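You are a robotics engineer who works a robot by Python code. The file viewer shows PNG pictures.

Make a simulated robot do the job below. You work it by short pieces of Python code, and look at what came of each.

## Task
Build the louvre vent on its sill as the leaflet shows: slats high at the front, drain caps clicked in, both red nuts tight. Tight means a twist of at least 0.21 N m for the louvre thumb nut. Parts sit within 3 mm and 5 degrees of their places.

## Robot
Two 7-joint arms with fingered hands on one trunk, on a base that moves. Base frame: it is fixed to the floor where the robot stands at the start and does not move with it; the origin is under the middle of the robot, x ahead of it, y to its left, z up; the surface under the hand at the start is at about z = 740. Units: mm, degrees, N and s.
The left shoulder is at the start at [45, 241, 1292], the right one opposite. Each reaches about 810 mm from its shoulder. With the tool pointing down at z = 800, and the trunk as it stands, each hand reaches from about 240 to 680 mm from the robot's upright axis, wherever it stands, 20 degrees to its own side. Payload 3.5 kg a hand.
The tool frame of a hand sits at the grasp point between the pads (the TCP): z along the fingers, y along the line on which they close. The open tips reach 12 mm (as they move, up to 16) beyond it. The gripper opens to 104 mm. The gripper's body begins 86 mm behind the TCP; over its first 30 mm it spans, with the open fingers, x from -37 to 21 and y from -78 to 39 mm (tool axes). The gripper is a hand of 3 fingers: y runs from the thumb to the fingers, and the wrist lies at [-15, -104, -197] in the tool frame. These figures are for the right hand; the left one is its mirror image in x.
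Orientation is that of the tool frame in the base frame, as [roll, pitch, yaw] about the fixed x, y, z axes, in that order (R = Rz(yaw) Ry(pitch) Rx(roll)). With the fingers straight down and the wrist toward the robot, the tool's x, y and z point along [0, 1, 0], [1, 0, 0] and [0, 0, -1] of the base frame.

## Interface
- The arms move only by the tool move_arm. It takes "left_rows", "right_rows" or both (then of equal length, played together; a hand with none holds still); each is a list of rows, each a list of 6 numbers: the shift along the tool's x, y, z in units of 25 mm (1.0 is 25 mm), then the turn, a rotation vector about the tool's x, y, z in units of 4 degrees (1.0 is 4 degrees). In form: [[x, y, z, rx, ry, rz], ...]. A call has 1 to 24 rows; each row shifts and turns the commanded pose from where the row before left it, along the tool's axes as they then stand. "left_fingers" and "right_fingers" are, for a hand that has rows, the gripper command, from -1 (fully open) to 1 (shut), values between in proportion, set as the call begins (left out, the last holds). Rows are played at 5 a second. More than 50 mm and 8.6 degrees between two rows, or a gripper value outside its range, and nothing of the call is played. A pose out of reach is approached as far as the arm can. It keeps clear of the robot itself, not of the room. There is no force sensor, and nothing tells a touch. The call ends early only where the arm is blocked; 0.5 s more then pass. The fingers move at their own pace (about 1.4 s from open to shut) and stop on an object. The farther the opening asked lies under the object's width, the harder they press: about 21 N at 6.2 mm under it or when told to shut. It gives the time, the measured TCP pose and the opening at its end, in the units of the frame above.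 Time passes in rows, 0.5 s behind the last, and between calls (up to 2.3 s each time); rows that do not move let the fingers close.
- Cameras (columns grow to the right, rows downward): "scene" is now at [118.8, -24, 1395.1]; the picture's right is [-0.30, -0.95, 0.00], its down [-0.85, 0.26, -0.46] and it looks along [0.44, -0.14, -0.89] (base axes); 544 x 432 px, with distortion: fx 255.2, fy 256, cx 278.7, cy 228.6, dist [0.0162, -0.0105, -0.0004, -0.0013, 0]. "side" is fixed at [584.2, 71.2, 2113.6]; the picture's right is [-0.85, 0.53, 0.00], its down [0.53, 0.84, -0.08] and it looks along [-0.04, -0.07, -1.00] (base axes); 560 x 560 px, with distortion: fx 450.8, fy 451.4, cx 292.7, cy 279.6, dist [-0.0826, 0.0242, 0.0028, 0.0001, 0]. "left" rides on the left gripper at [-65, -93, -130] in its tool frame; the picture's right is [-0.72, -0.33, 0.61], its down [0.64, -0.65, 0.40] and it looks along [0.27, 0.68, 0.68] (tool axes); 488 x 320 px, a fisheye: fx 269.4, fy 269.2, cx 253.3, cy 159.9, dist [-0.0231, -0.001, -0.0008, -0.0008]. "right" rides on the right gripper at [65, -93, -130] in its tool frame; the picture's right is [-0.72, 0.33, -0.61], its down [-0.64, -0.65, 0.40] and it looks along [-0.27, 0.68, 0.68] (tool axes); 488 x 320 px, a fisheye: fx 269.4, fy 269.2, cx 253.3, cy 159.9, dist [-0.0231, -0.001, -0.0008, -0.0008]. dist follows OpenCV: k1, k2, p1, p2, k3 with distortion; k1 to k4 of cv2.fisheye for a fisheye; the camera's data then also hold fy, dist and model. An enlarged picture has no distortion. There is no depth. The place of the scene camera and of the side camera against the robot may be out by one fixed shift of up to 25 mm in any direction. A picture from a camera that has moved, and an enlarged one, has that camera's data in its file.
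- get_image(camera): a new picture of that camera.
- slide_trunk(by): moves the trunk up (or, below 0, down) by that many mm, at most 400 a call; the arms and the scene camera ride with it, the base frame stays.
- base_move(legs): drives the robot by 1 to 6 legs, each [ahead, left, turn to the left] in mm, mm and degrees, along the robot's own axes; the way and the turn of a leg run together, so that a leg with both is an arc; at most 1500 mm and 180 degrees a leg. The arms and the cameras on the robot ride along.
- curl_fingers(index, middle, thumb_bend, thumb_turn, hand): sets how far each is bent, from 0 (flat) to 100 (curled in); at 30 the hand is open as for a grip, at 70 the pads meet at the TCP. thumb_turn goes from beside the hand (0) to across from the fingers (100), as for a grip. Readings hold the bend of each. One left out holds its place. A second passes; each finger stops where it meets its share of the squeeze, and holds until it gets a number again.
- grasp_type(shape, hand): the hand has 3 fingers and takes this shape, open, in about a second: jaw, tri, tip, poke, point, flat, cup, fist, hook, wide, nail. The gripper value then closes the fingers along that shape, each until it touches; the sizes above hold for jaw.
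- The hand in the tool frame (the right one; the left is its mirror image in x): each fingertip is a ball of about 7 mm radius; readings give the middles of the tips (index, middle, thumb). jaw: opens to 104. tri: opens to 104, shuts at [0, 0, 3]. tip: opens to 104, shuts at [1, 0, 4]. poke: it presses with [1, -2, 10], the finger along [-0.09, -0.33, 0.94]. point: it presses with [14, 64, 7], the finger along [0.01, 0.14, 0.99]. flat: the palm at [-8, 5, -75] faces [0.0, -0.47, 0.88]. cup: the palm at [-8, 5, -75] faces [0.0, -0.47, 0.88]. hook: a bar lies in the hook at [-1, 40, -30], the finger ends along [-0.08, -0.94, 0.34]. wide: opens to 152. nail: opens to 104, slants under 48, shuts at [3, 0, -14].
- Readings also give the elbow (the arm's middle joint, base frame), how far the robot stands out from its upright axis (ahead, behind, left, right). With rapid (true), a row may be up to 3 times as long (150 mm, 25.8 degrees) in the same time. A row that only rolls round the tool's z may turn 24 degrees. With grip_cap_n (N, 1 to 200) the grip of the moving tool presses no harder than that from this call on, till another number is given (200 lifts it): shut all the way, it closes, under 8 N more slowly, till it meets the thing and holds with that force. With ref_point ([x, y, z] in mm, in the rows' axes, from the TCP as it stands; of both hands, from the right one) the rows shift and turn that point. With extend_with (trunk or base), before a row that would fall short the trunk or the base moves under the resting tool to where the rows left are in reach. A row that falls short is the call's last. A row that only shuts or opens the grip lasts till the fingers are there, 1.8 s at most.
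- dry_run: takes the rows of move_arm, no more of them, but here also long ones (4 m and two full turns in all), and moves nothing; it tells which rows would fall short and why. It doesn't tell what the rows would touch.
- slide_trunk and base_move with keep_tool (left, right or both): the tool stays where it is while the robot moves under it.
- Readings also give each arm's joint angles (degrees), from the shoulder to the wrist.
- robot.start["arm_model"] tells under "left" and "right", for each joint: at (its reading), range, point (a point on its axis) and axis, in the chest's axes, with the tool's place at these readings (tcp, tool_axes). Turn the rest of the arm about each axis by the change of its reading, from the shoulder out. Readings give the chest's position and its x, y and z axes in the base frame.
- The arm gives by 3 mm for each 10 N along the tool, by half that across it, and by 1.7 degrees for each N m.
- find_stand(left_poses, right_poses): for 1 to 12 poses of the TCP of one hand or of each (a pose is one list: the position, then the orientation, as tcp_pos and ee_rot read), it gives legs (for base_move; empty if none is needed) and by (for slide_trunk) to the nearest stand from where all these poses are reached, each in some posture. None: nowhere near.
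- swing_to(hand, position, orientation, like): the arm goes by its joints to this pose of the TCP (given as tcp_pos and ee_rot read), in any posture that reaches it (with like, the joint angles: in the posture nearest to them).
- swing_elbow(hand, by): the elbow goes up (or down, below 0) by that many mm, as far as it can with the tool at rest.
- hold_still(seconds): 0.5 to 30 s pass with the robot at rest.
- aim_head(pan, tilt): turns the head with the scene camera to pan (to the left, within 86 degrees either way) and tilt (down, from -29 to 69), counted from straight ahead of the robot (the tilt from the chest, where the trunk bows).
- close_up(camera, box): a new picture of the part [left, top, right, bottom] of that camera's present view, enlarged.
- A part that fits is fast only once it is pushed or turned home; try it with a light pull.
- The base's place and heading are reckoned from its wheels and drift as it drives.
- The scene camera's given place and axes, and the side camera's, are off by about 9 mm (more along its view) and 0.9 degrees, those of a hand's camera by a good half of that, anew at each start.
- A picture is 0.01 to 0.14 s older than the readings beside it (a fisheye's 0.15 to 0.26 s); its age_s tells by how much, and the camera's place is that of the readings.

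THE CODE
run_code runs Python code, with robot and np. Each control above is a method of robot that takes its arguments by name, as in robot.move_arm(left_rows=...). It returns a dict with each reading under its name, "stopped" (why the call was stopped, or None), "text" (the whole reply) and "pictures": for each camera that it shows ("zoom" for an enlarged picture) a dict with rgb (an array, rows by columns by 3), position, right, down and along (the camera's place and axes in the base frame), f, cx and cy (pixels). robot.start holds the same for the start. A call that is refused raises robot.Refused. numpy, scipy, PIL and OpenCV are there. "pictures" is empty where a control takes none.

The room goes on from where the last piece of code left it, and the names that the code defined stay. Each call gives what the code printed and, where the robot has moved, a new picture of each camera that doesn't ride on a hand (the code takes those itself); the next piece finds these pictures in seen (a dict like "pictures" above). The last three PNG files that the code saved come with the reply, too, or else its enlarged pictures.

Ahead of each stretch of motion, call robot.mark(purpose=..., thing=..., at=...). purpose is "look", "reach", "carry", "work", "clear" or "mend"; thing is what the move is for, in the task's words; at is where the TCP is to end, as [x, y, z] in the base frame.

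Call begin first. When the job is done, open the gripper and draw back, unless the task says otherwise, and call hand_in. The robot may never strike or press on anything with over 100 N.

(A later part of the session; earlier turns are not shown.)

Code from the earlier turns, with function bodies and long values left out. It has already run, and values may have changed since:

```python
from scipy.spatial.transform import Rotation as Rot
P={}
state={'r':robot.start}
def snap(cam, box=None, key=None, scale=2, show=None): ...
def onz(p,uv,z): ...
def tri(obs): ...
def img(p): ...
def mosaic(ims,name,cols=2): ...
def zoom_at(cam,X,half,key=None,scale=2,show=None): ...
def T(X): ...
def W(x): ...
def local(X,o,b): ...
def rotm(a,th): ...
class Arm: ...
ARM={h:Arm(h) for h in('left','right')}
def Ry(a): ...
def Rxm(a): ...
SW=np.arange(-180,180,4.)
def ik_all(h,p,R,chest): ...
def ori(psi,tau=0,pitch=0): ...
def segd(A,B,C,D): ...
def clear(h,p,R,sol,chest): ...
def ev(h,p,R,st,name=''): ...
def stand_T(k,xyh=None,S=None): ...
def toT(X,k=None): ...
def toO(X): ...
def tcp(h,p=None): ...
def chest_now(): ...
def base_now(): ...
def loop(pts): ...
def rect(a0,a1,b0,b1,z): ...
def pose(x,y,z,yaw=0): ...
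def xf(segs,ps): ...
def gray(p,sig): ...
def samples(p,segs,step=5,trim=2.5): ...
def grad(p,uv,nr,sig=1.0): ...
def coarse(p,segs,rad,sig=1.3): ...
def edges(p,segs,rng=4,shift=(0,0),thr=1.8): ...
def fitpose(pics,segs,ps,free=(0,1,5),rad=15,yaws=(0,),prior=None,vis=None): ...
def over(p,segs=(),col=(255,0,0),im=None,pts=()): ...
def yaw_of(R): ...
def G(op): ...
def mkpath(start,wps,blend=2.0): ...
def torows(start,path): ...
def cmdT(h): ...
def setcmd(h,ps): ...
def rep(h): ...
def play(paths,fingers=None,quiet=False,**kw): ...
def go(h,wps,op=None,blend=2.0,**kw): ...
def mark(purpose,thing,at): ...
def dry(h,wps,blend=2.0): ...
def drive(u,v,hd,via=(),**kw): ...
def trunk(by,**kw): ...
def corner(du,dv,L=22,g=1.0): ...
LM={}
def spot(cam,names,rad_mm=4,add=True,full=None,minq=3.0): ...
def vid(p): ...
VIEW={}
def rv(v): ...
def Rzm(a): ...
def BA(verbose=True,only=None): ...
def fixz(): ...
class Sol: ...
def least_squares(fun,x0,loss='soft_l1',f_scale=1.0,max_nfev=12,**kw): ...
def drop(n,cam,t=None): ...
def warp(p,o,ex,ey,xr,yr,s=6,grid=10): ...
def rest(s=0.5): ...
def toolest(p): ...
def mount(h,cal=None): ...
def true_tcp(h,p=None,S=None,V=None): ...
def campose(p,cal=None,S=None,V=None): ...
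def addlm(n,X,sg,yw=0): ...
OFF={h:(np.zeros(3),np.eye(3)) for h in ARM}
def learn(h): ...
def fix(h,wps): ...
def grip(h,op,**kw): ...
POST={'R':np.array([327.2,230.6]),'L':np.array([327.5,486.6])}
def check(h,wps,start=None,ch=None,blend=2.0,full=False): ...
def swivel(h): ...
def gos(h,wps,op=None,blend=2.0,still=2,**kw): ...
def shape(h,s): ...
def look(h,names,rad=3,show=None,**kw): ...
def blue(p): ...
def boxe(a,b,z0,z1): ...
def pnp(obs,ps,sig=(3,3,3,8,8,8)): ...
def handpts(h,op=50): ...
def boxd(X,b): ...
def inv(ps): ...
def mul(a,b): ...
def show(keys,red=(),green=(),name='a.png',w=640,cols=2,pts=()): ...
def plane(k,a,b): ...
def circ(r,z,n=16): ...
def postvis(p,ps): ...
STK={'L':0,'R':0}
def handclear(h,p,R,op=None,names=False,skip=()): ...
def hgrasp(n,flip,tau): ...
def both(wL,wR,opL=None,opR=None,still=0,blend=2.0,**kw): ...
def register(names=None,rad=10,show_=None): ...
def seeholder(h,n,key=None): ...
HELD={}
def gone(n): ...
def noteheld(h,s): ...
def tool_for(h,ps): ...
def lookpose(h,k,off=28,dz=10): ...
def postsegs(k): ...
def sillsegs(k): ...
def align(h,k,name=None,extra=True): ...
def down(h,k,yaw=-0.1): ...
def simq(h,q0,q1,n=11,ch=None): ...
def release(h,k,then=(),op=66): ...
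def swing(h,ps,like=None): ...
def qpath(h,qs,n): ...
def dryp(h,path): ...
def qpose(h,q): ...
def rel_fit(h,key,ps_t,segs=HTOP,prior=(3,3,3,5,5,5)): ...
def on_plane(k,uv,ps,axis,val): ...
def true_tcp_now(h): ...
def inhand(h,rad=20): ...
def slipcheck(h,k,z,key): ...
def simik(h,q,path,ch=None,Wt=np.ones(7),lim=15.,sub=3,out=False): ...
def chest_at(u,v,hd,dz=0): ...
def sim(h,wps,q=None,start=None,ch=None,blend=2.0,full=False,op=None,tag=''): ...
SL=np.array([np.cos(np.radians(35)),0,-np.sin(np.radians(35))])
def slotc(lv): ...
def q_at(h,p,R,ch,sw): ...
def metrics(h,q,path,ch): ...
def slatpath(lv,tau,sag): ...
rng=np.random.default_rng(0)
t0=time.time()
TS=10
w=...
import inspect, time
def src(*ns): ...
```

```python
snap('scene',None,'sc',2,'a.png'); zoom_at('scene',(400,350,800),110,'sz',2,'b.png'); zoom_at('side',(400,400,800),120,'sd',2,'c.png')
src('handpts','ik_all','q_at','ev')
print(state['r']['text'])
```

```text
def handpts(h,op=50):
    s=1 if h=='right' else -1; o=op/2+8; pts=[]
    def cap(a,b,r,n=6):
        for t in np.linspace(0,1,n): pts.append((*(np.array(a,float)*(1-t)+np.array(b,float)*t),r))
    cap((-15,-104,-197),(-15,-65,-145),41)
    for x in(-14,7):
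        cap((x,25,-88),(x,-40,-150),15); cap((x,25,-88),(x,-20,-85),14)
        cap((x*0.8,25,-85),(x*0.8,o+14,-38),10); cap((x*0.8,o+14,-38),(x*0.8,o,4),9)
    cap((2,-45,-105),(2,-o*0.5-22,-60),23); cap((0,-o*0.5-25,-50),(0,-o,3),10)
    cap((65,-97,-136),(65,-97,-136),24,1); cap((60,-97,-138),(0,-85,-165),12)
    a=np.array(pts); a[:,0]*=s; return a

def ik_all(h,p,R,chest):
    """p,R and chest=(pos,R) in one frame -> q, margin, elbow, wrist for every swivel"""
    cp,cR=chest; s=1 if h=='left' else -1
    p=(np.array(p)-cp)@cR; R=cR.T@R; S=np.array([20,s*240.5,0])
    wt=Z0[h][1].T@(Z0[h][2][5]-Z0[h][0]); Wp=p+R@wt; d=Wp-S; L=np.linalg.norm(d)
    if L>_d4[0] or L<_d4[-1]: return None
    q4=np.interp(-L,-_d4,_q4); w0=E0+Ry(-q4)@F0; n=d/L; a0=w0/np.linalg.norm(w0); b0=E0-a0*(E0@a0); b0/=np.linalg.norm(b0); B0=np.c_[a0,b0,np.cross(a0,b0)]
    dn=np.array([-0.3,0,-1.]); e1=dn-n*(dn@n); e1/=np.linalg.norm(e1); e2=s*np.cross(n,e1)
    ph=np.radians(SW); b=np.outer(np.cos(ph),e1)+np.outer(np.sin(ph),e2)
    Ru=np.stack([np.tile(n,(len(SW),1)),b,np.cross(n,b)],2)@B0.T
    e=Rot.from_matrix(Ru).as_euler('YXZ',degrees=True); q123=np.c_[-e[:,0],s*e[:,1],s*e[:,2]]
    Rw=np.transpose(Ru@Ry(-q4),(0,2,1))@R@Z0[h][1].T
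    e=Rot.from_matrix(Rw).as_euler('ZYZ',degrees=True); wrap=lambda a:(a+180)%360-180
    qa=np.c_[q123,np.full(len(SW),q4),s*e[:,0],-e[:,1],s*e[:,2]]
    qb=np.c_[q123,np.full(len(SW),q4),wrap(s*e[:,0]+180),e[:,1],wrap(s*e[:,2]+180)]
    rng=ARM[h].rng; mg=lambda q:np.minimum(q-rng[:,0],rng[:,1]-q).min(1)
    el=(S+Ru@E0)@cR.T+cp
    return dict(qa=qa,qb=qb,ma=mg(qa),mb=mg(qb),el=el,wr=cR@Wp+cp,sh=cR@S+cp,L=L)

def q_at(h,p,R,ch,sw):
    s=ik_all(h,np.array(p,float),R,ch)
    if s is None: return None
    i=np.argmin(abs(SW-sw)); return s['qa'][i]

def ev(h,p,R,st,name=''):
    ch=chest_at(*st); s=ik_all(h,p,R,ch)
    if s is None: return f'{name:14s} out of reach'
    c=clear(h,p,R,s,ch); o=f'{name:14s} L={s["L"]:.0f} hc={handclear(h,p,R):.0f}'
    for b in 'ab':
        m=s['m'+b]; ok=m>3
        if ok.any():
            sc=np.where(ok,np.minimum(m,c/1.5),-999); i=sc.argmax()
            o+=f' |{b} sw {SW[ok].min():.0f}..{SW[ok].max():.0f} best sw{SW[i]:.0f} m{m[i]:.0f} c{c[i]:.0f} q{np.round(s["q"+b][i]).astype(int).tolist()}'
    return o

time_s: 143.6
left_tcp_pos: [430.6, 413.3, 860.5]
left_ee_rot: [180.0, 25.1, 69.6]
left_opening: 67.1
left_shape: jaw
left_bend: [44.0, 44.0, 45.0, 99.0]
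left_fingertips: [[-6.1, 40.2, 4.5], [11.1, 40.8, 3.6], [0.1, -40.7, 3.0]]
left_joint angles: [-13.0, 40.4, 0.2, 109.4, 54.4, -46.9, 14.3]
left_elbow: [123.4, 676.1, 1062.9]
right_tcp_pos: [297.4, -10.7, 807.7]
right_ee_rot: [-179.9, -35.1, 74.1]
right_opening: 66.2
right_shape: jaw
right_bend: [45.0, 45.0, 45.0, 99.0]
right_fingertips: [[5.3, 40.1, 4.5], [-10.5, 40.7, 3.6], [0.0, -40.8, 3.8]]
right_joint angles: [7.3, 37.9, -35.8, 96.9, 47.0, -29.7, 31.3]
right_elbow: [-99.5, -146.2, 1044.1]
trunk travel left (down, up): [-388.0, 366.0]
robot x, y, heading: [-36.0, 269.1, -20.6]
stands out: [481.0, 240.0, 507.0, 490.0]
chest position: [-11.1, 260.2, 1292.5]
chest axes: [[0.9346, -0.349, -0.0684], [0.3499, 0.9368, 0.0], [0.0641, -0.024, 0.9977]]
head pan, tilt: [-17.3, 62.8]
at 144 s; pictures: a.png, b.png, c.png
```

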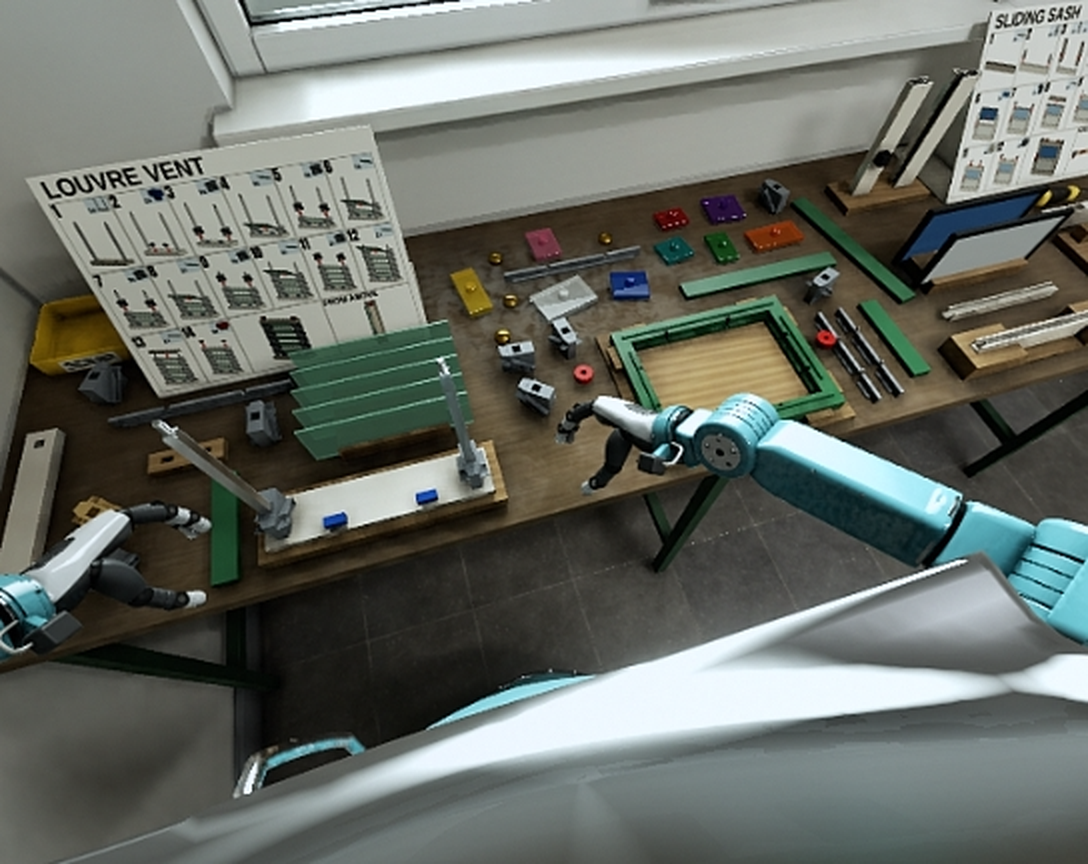

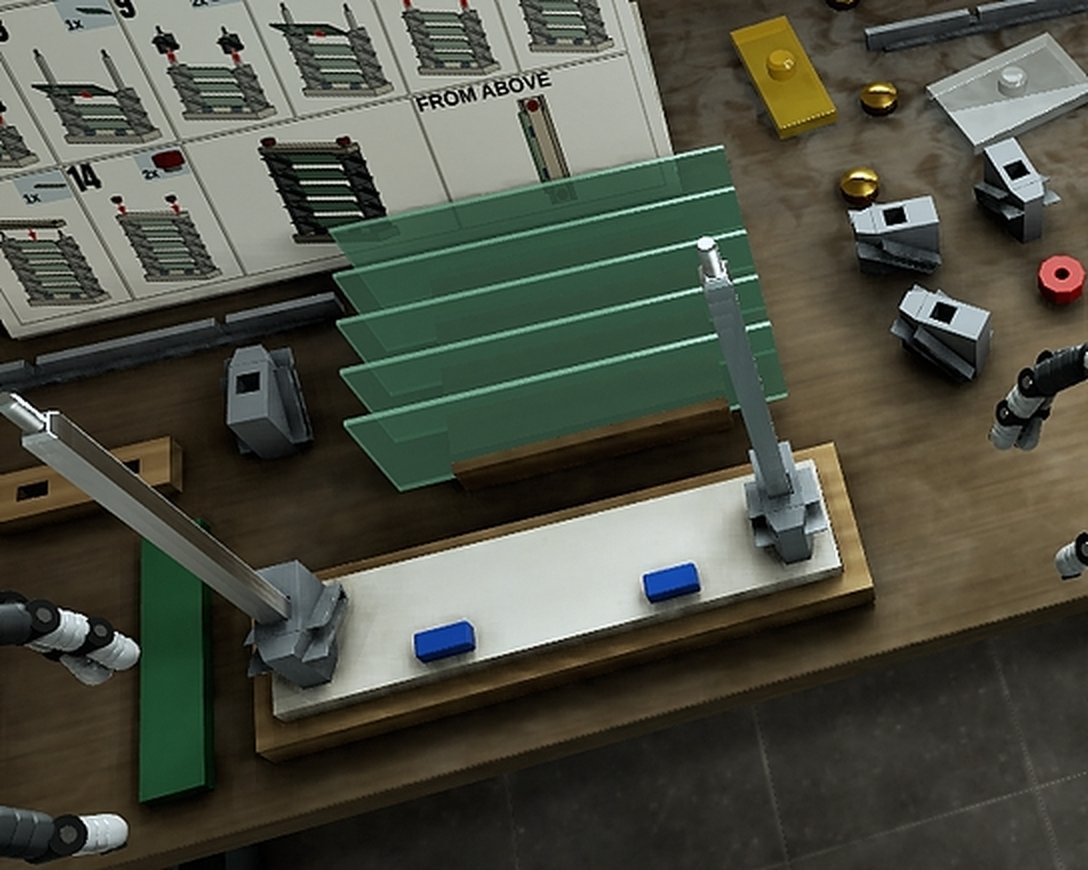

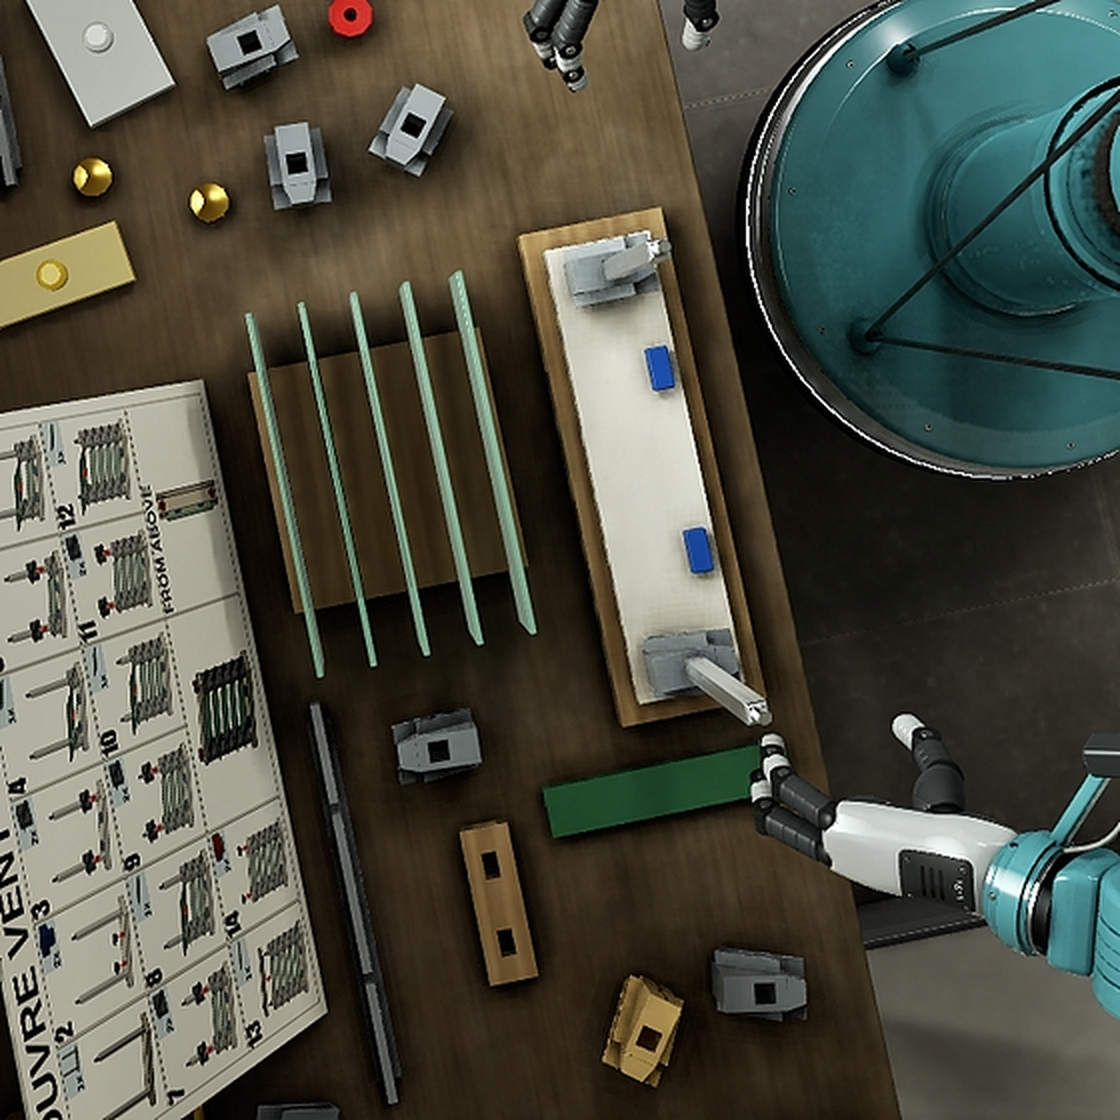

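```python
state['op']=18
W=[((225,480,880),ori(0,15)),((245,345,885),ori(0,TS)),((422,329,845),ori(0,TS))]
q=sim('left',W,op=30,full=True)
for sw in (50,60,70,80):
    q=q_at('left',(424,329,845),ori(0,TS),chest_now(),sw)
    for sag in (0,10):
        w=slatpath(1,TS,sag); q2=sim('left',w,q=q,op=4,tag=f'sw{sw} sag{sag}')
print(OFF, HELD)
```

```text
[255. 531. 863.] [-14.  39.   0. 113.  50. -49.  17.] [-124.  675. 1060.] {}
[240. 504. 872.] [-15.  36.  -2. 121.  37. -55.  24.] [-134.  659. 1050.] {}
[230. 465. 879.] [-14.  30.  -8. 127.  23. -63.  29.] [-133.  631. 1032.] {}
[233. 423. 882.] [-10.  24. -15. 129.  12. -69.  32.] [-119.  597. 1013.] {}
[240. 380. 884.] [ -5.  17. -22. 127.   3. -74.  33.] [-102.  561.  999.] {}
[259. 351. 881.] [ -1.  12. -26. 122.  -2. -76.  33.] [-78. 534. 992.] {}
[295. 340. 874.] [  6.   9. -26. 114.  -1. -74.  33.] [-46. 520. 992.] {}
[338. 337. 864.] [ 12.   7. -26. 104.   1. -71.  32.] [-11. 510. 997.] {}
[380. 333. 855.] [ 19.   5. -25.  92.   3. -67.  30.] [  24.  499. 1007.] {}
[411. 330. 847.] [ 25.   3. -25.  83.   4. -63.  29.] [  51.  490. 1018.] {'postR': 29}
[422. 329. 845.] [ 27.   3. -25.  79.   4. -61.  29.] [  60.  487. 1023.] {'postR': 28}
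 left 11 rows; margin 15 (j4) min|q6| 49 err 0.0 {'postR': 28} q [27, 3, -25, 79, 4, -61, 29] elbow [  60.  487. 1023.]
sw50 sag0 left 13 rows; margin 32 (j7) min|q6| 36 err 0.0 {'postR': 28, 'slats': 29} q [0, 21, -51, 78, -112, -49, 140] elbow [ -81.  571. 1001.]
sw50 sag10 left 14 rows; margin 21 (j7) min|q6| 36 err 0.0 {'postR': 28, 'slats': 29} q [4, 17, -55, 64, -123, -63, 151] elbow [-63. 551. 996.]
sw60 sag0 left 13 rows; margin 33 (j4) min|q6| 51 err 0.0 {'postR': 28, 'slats': 29} q [8, 26, -65, 78, -99, -59, 136] elbow [ -47.  590. 1009.]
sw60 sag10 left 14 rows; margin 25 (j7) min|q6| 51 err 0.0 {'postR': 28, 'slats': 29} q [11, 20, -68, 64, -110, -70, 147] elbow [ -37.  564. 1002.]
sw70 sag0 left 13 rows; margin 33 (j4) min|q6| 51 err 0.0 {'postR': 28, 'slats': 29} q [14, 27, -75, 78, -92, -65, 136] elbow [ -24.  598. 1016.]
sw70 sag10 left 14 rows; margin 26 (j7) min|q6| 51 err 0.0 {'postR': 28, 'slats': 29} q [15, 22, -77, 64, -103, -74, 146] elbow [ -18.  570. 1007.]
sw80 sag0 left 13 rows; margin 33 (j4) min|q6| 48 err 0.0 {'postR': 28, 'slats': 29} q [23, 28, -90, 78, -82, -73, 136] elbow [  10.  602. 1028.]
sw80 sag10 left 14 rows; margin 27 (j7) min|q6| 48 err 0.0 {'postR': 28, 'slats': 29} q [22, 22, -91, 64, -92, -81, 145] elbow [   9.  572. 1016.]
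{'left': (array([-0.01, -0.21,  0.59]), array([[ 1.,  0., -0.],
       [-0.,  1., -0.],
       [ 0.,  0.,  1.]])), 'right': (array([-1.26, -1.02,  1.16]), array([[ 1.  , -0.  , -0.  ],
       [ 0.  ,  1.  ,  0.01],
       [ 0.  , -0.01,  1.  ]]))} {'left': (array([-4.89, -1.61, -8.51]), array([[ 0.01,  0.83, -0.55],
       [ 1.  ,  0.01,  0.03],
       [ 0.03, -0.55, -0.83]])), 'right': (array([  6.89,  -3.  , -10.31]), array([[-0.02,  0.82,  0.57],
       [ 1.  ,  0.03, -0.  ],
       [-0.02,  0.57, -0.82]]))}
at 144 s; pictures: none, as the robot has not moved
```

```python
mark('reach','slat',(422,329,809))
W=[((228,485,878),ori(0,16)),((248,350,885),ori(0,TS)),((422,329,848),ori(0,TS))]
go('left',W,op=18)
print(swivel('left'),toT(state['r']['left_elbow']))
s=ik_all('left',*tcp('left'),chest_now())
for sw in (50,55,60,65,70): i=np.argmin(abs(SW-sw)); print(sw,s['el'][i].round(),s['qa'][i].round())
```

```text
left t=146.2 tcp [421.8  328.24 847.4 ] off cmd [-0.2  -0.76 -0.6 ] [-0.1   0.1   0.04] open 17.6 q [32, 11, -37, 79, 10, -60, 40] elbow [  76.  523. 1037.] chest z 1293.3
36.0 [  76.33  523.3  1037.2 ]
50 [  98.  550. 1057.] [ 38.  17. -50.  79.  15. -58.  51.]
55 [ 110.  563. 1071.] [ 42.  20. -57.  79.  18. -57.  57.]
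60 [ 117.  568. 1078.] [ 44.  21. -61.  79.  19. -56.  60.]
65 [ 123.  573. 1086.] [ 46.  22. -65.  79.  21. -55.  63.]
70 [ 129.  577. 1095.] [ 49.  23. -69.  79.  22. -54.  66.]
at 146 s; pictures: scene, side
```

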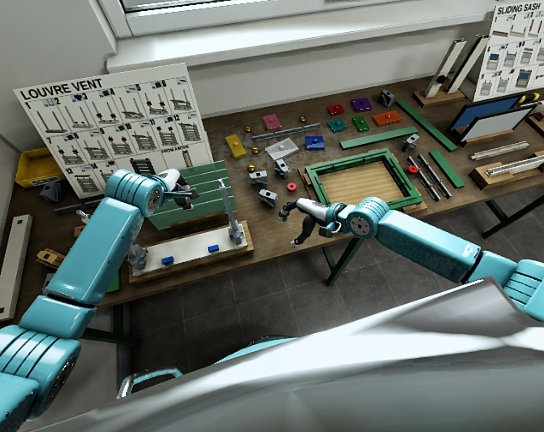

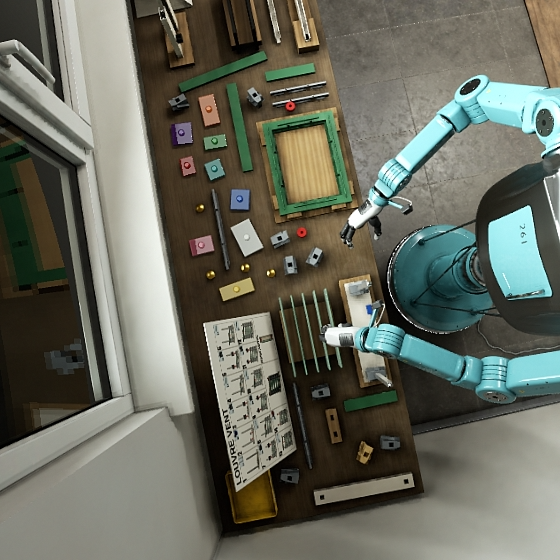

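```python
r=robot.swing_elbow(hand='left',by=45.); state['r']=r; rep('left'); print(swivel('left'))
snap('left',None,'l1',2,'a.png'); snap('right',None,'r1',2,'b.png')
```

```text
left t=147.3 tcp [422.24 328.19 847.4 ] off cmd [ 0.24 -0.81 -0.6 ] [ 0.   -0.1   0.27] open 17.6 q [44, 21, -62, 79, 19, -56, 60] elbow [ 114.  573. 1081.] chest z 1292.9
60.0
at 147 s; pictures: scene, side, a.png, b.png
```

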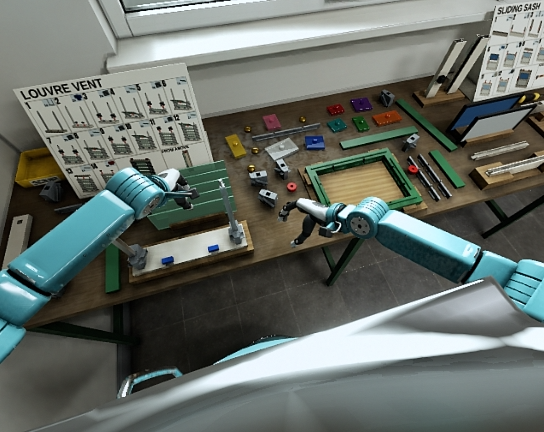

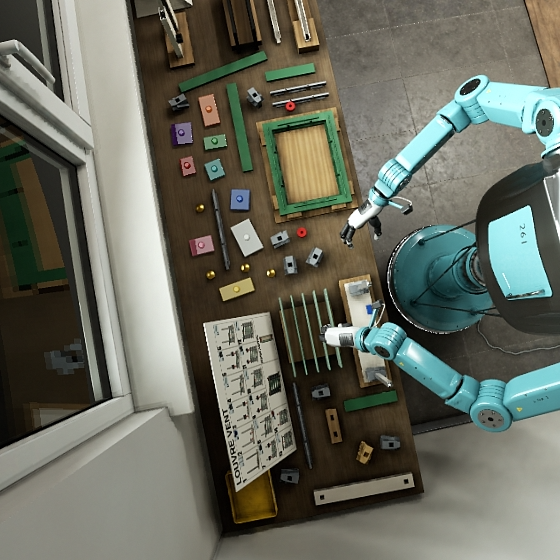

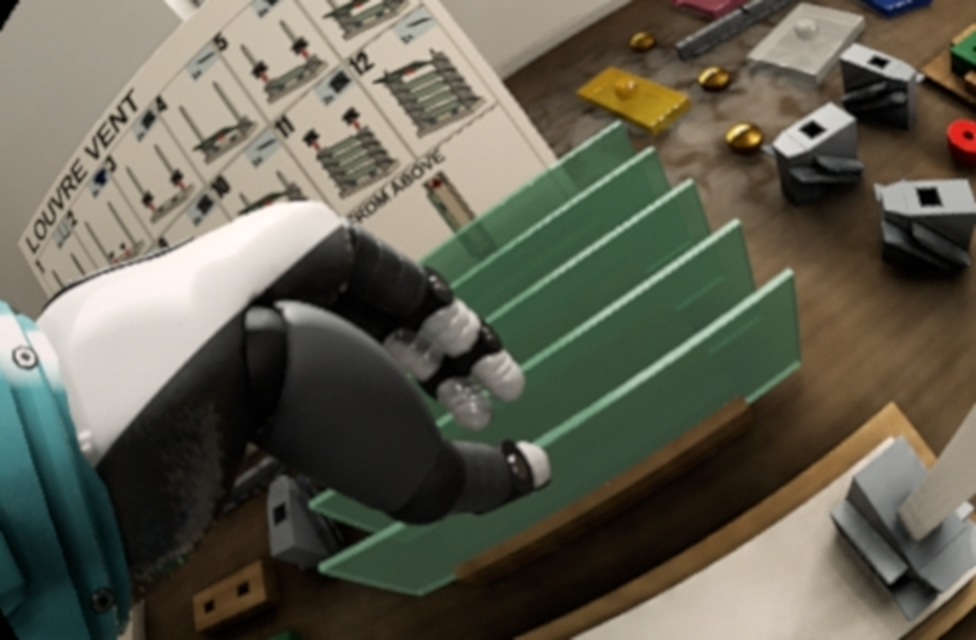

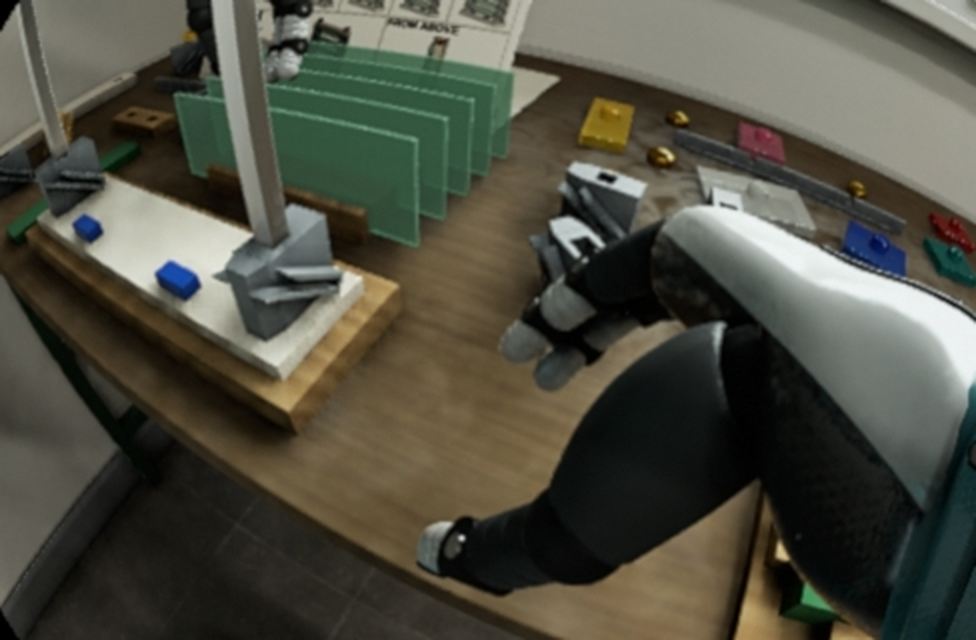

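```python
print(list(LM))
i1=look('left',[n for n in LM],show=None); i2=look('right',[n for n in LM],show=None)
mosaic(i1+i2,'c.png',6)
print(VIEW.get(('left',state['r']['time_s'])),VIEW.get(('right',state['r']['time_s'])))
SLAT=boxe(2,115.8,-38,38)
def slat_rack(i): return pose(424+34*(i-1),327.8,782.5,0)
zoom_at('left',(424,215,790),50,'a1',2); zoom_at('left',(424,440,790),50,'a2',2); zoom_at('right',(424,215,790),50,'a3',2); zoom_at('right',(424,440,800),45,'a4',2)
show(['a1','a2','a3','a4'],xf(SLAT,slat_rack(1))+xf(SLAT,slat_rack(2)),name='a.png')
```

```text
['sNR', 'sFR', 'sNL', 'sFL', 'bFR', 'bNR', 'bNL', 'bFL', 'H2', 'H3', 'H4', 'H7', 'H9', 'H10', 'H5', 'H6', 'rN', 'rF', 'sgFR', 'sgNR', 'sgNL', 'sgFL', 'Ht', 'skNR', 'skFR', 'skNL', 'skFL']
left {'sFR': ([-1.4, -0.8], np.float64(0.2), 'BAD'), 'bFR': ([-1.1, -0.9], np.float64(20.8), 'ok'), 'H2': ([-0.6, -0.9], np.float64(22.3), 'ok'), 'H3': ([-0.6, -0.6], np.float64(22.4), 'ok'), 'H4': ([-0.4, -0.8], np.float64(19.8), 'ok'), 'H7': ([-1.4, -1.6], np.float64(9.5), 'ok'), 'rF': ([-1.7, -9.3], np.float64(0.3), 'BAD'), 'skNR': ([-3.4, -1.5], np.float64(12.9), 'ok'), 'skFR': ([-1.6, -2.1], np.float64(13.1), 'ok'), 'skFL': ([-3.3, -2.3], np.float64(14.3), 'ok')}
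right {'sNR': ([-1.6, 1.3], np.float64(6.3), 'ok'), 'sFR': ([-2.0, 0.9], np.float64(8.9), 'ok'), 'sNL': ([-2.6, -2.6], np.float64(9.1), 'ok'), 'sFL': ([-1.7, -2.1], np.float64(5.8), 'ok'), 'bFR': ([-1.5, 1.0], np.float64(14.9), 'ok'), 'bNR': ([-1.1, 1.1], np.float64(14.4), 'ok'), 'bNL': ([-0.7, -2.6], np.float64(6.9), 'ok'), 'bFL': ([-1.4, -1.3], np.float64(11.9), 'ok'), 'H2': ([-1.4, 1.0], np.float64(0.9), 'BAD'), 'H3': ([-1.3, 0.7], np.float64(22.0), 'ok'), 'H4': ([-0.7, 0.7], np.float64(0.7), 'BAD'), 'H7': ([-2.6, -3.4], np.float64(1.7), 'BAD'), 'H10': ([-5.5, -9.8], np.float64(6.0), 'ok'), 'rF': ([-3.3, -10.1], np.float64(15.4), 'BAD'), 'sgFR': ([-1.5, -3.3], np.float64(11.7), 'ok'), 'sgFL': ([-1.4, -3.5], np.float64(8.6), 'ok'), 'Ht': ([0.9, -1.7], np.float64(0.2), 'BAD'), 'skNR': ([-4.7, -4.5], np.float64(13.8), 'ok'), 'skFR': ([-2.6, -4.7], np.float64(9.9), 'ok'), 'skNL': ([-2.8, -6.3], np.float64(11.8), 'ok'), 'skFL': ([-4.5, -6.1], np.float64(12.1), 'ok')}
[ 0.97  0.4   0.26  0.05 -0.14 -0.09] [ 1.17 -2.03 -0.36  0.23 -0.1   0.21]
at 147 s; pictures: c.png, a.png
```

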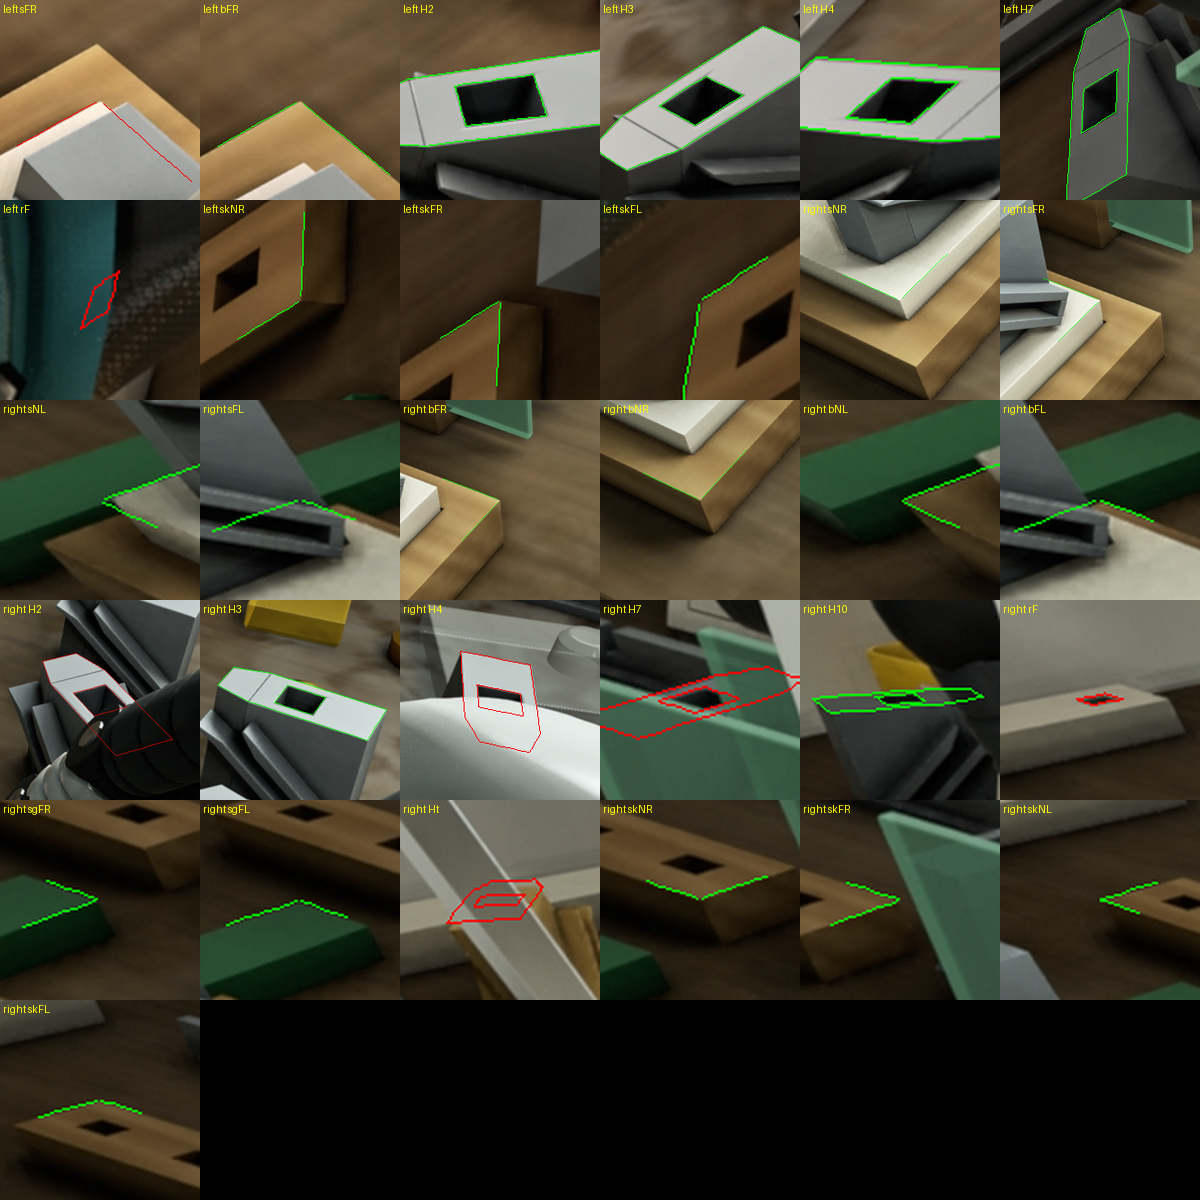

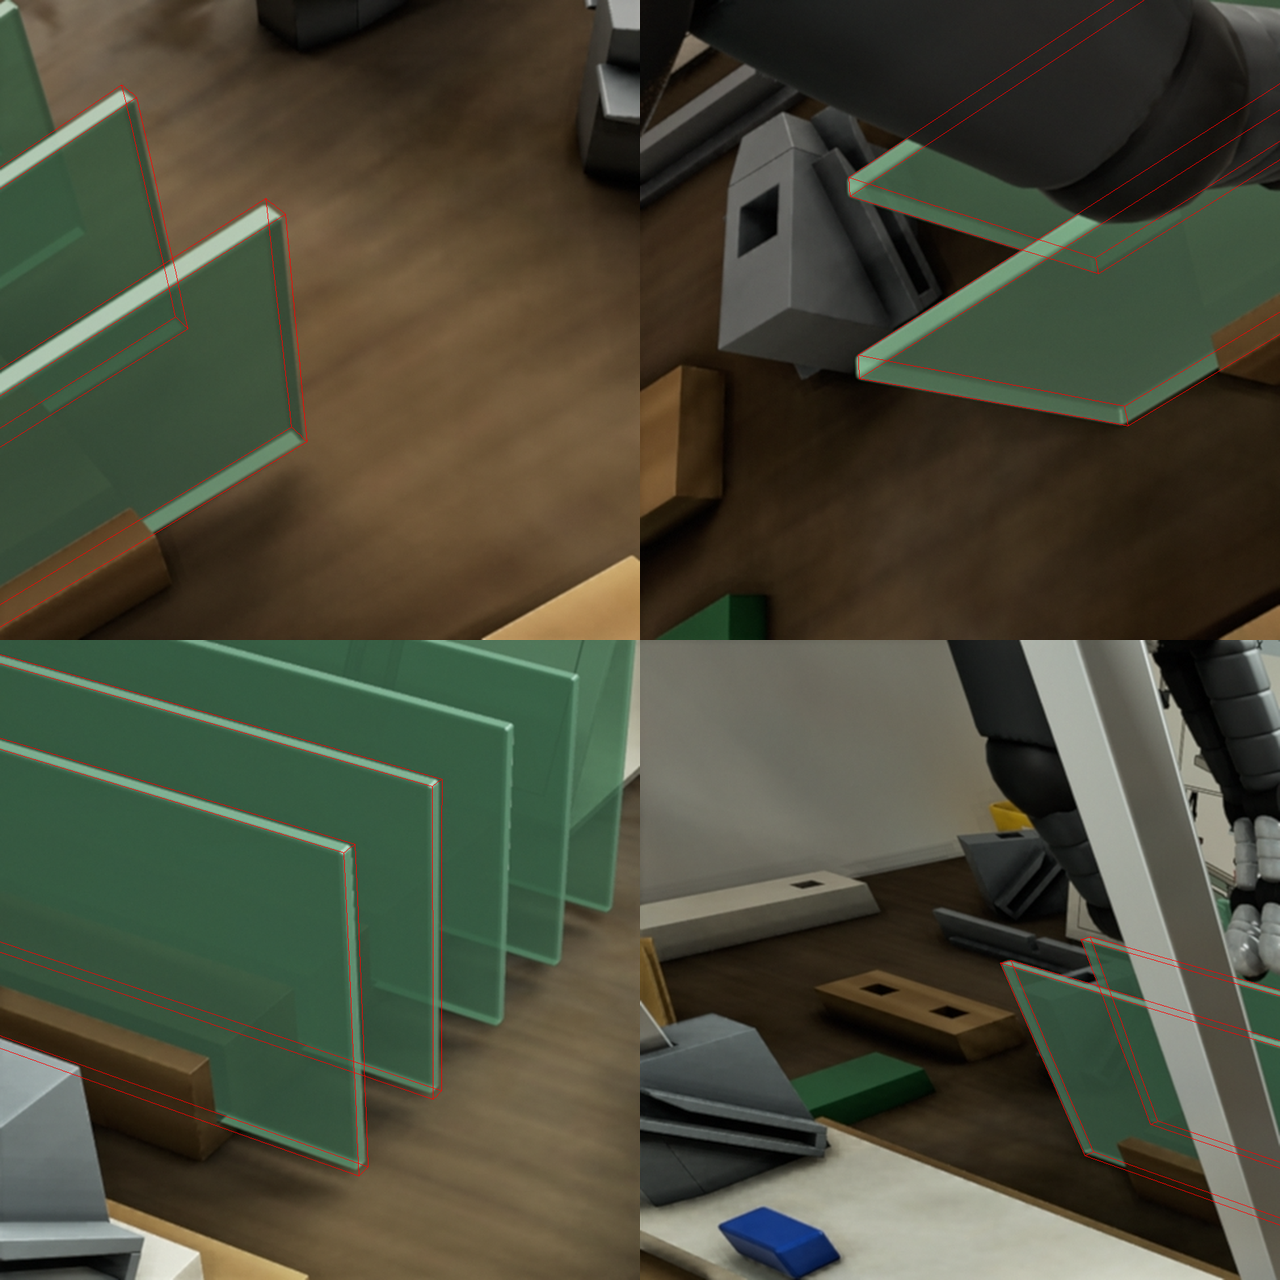

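```python
for n in ('sFL','bFL','H10'): drop(n,'right')
BA(False,only=[('right',state['r']['time_s'])]); print(VIEW[('right',state['r']['time_s'])])
SA,SB,SC=2.0,115.8,38.
def slatsil(p,ps,yr=(-SB,SB),skip=()):
    """outline edges of the slat as seen from p"""
    c=ps[1].T@(campose(p)[0]-ps[0]); H=np.array([SA,SB,SC]); out=[]
    for ax in range(3):
        i,j=[k for k in range(3) if k!=ax]
        for si in(-1,1):
            for sj in(-1,1):
                fi=si*c[i]>H[i]; fj=sj*c[j]>H[j]
                if fi!=fj:
                    a=np.zeros(3); a[i]=si*H[i]; a[j]=sj*H[j]; b=a.copy(); a[ax]=-H[ax]; b[ax]=H[ax]
                    if ax==0: continue
                    if ax==1: a[1],b[1]=yr
                    elif not(yr[0]-1<=a[1]<=yr[1]+1): continue
                    if (ax,si,sj) in skip: continue
                    out.append((a,b))
    return out
def ends(p,ps): return slatsil(p,ps,(-SB,-78))+slatsil(p,ps,(78,SB))
ps,e,c=fitpose(['a1','a2','a3'],None,slat_rack(1),free=(0,1,2,3,4,5),rad=0,vis=ends,prior=(1,1,1,1,2,1))
print(ps[0],np.degrees(Rot.from_matrix(ps[1]).as_rotvec()),e,c); S1=ps
ims=[over(k,xf(ends(P[k],ps),ps)).resize((600,600)) for k in ('a1','a2','a3')]
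mosaic(ims,'a.png',3)
learn('left')
mark('reach','slat',(421.5,ps[0][1],810))
gos('left',fix('left',[((ps[0][0]-2.3,ps[0][1]+1,826),ori(0,TS),20),((ps[0][0]-2.3,ps[0][1]+1,810),ori(0,TS),10)]),blend=1.5,still=1)
zoom_at('right',(430,329,825),42,'b1',2); zoom_at('left',(430,329,815),55,'b2',2)
show(['b1','b2'],xf(SLAT,ps)+xf(SLAT,slat_rack(2)),name='b.png',w=760)
```

```text
[ 0.9  -1.78 -0.2   0.22 -0.1   0.14]
[424.23 328.7  782.41] [ 0.1  -0.62 -0.11] 0.09891015749658656 263
left true-cmd [ 0.48  0.11 -1.07] [ 0.05 -0.18  0.16]
left t=148.9 tcp [419.77 328.23 811.5 ] off cmd [-1.68 -1.36  0.43] [ 0.04 -0.37 -0.25] open 17.9 q [42, 19, -62, 72, 17, -49, 59] elbow [ 114.  557. 1071.] chest z 1292.9
at 149 s; pictures: scene, side, a.png, b.png
```

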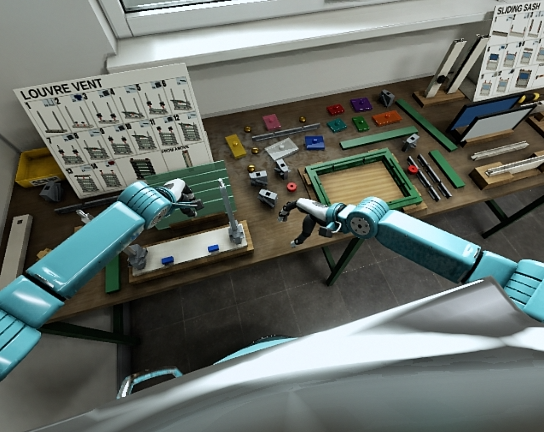

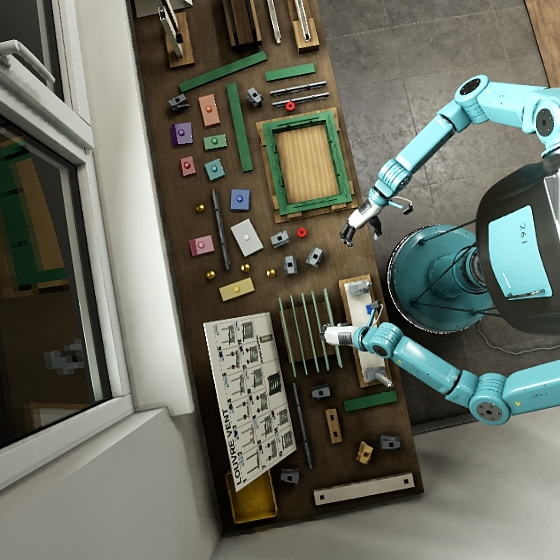

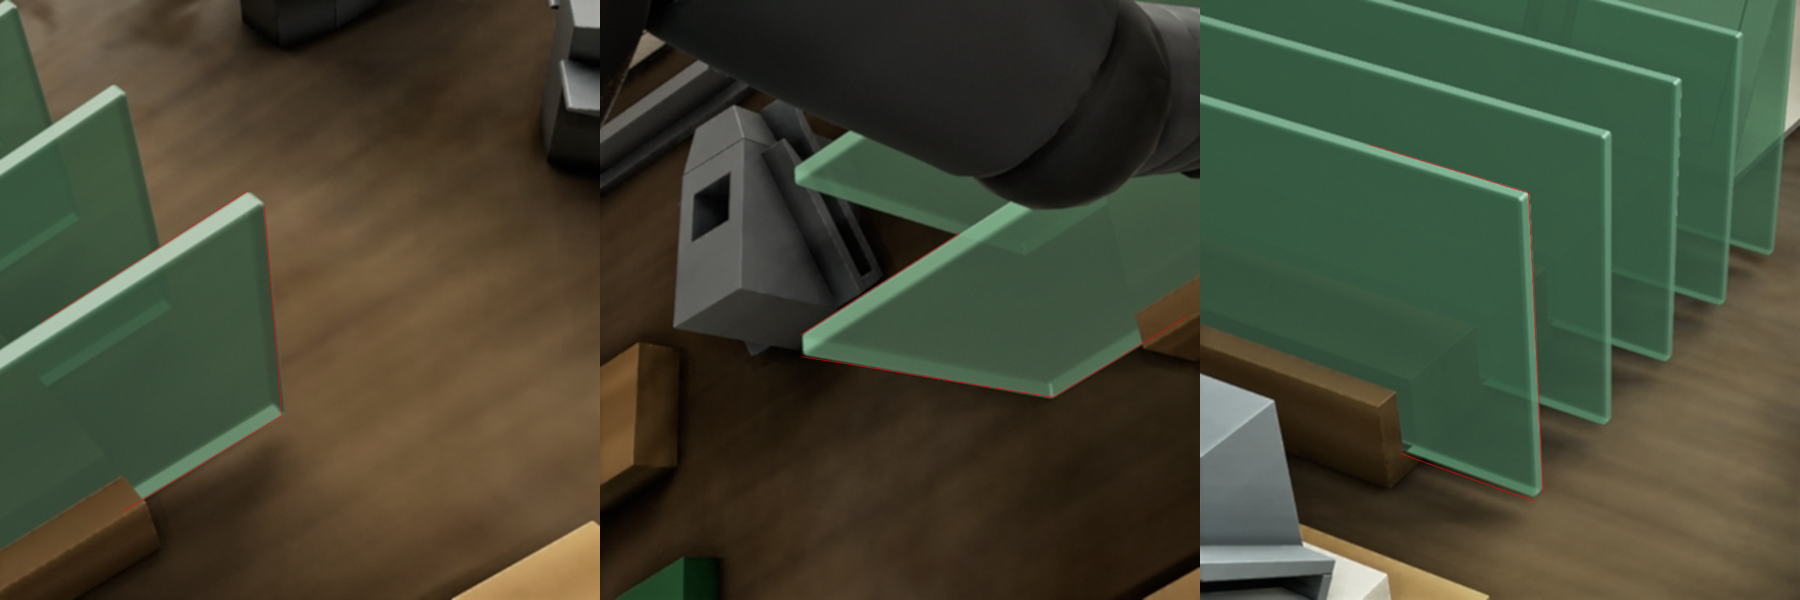

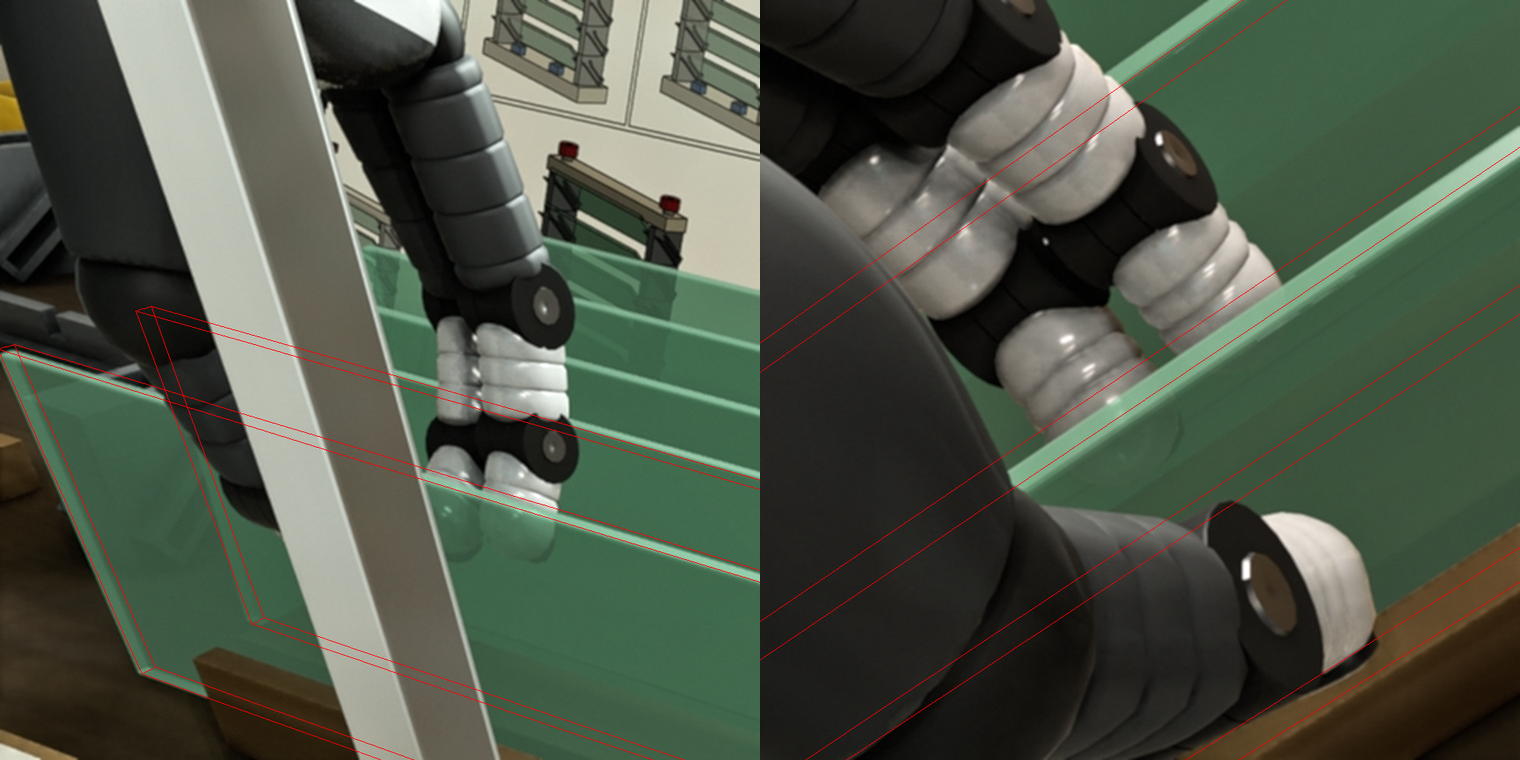

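```python
look('right',['sNR','sFR','bFR','bNR','sNL','bNL','H3','sgFR','skNR']); look('left',['bFR','H2','H3','H4','H7','skNR'])
t=state['r']['time_s']; print(VIEW[('left',t)],VIEW[('right',t)]); learn('left')
k1=img('b1').width/760; k2=img('b2').width/760
X,e=tri({'b1':(553*k1,448*k1),'b2':((1179-760)*k2,152*k2)}); tt,Rt=true_tcp('left'); print(X,e,Rt.T@(X-tt),tt)
X2,e=tri({'b1':(545*k1,305*k1),'b2':((1018-760)*k2,-2*k2)}); print(X2,e,Rt.T@(X2-tt))
print(state['r']['left_fingertips'])
zoom_at('left',(424,215,790),55,'a1',2); zoom_at('left',(424,440,790),55,'a2',2); zoom_at('right',(424,215,790),50,'a3',2)
for i in (1,2):
    ps,e,c=fitpose(['a1','a2','a3'],None,(slat_rack(i)[0]+[0.2,0.9,0],np.eye(3)),free=(0,1,2,3,4,5),rad=0,vis=ends,prior=(1,1,1,1,2,1))
    print(ps[0],np.degrees(Rot.from_matrix(ps[1]).as_rotvec()),e,c)
show(['b1','b2'],xf(SLAT,S1)+xf(SLAT,ps),name='b.png',w=760)
```

```text
right {'sNR': ([-1.2, -5.2], np.float64(13.0), 'ok'), 'sFR': ([-1.5, 1.3], np.float64(8.5), 'ok'), 'bFR': ([-1.0, 1.4], np.float64(14.6), 'ok'), 'bNR': ([-0.7, 1.5], np.float64(14.9), 'ok'), 'sNL': ([-3.1, -1.9], np.float64(7.8), 'ok'), 'bNL': ([-0.4, -1.5], np.float64(7.0), 'ok'), 'H3': ([-0.4, 0.9], np.float64(22.2), 'ok'), 'sgFR': ([-1.0, -2.5], np.float64(12.5), 'ok'), 'skNR': ([-4.3, -3.7], np.float64(15.0), 'ok')}
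left {'bFR': ([-2.0, 0.1], np.float64(20.0), 'ok'), 'H2': ([-1.8, 0.2], np.float64(24.9), 'ok'), 'H3': ([-1.9, 0.2], np.float64(21.3), 'ok'), 'H7': ([-1.2, 0.0], np.float64(3.3), 'ok'), 'skNR': ([-3.1, 0.5], np.float64(12.4), 'ok')}
[ 1.5  -0.39  0.03 -0.08 -0.02  0.  ] [ 0.41 -1.    0.04  0.18 -0.01 -0.04]
left true-cmd [-0.27 -1.51  0.06] [-0.09 -0.37 -0.34]
[445.46 314.41 823.18] [0.07 0.07] [-15.35  24.44  -9.42] [421.18 328.08 811.12]
[452.34 316.2  847.53] [0.66 0.66] [-17.81  31.38 -33.7 ]
[[-5.9, 16.1, 3.4], [11.1, 13.7, 3.4], [0.7, -16.8, 3.0]]
[424.09 328.82 782.69] [ 0.01 -0.88 -0.18] 0.14044205074578342 274
[459.22 329.03 782.59] [-0.05  1.01 -0.1 ] 0.14707791591825672 170
at 149 s; pictures: b.png
```

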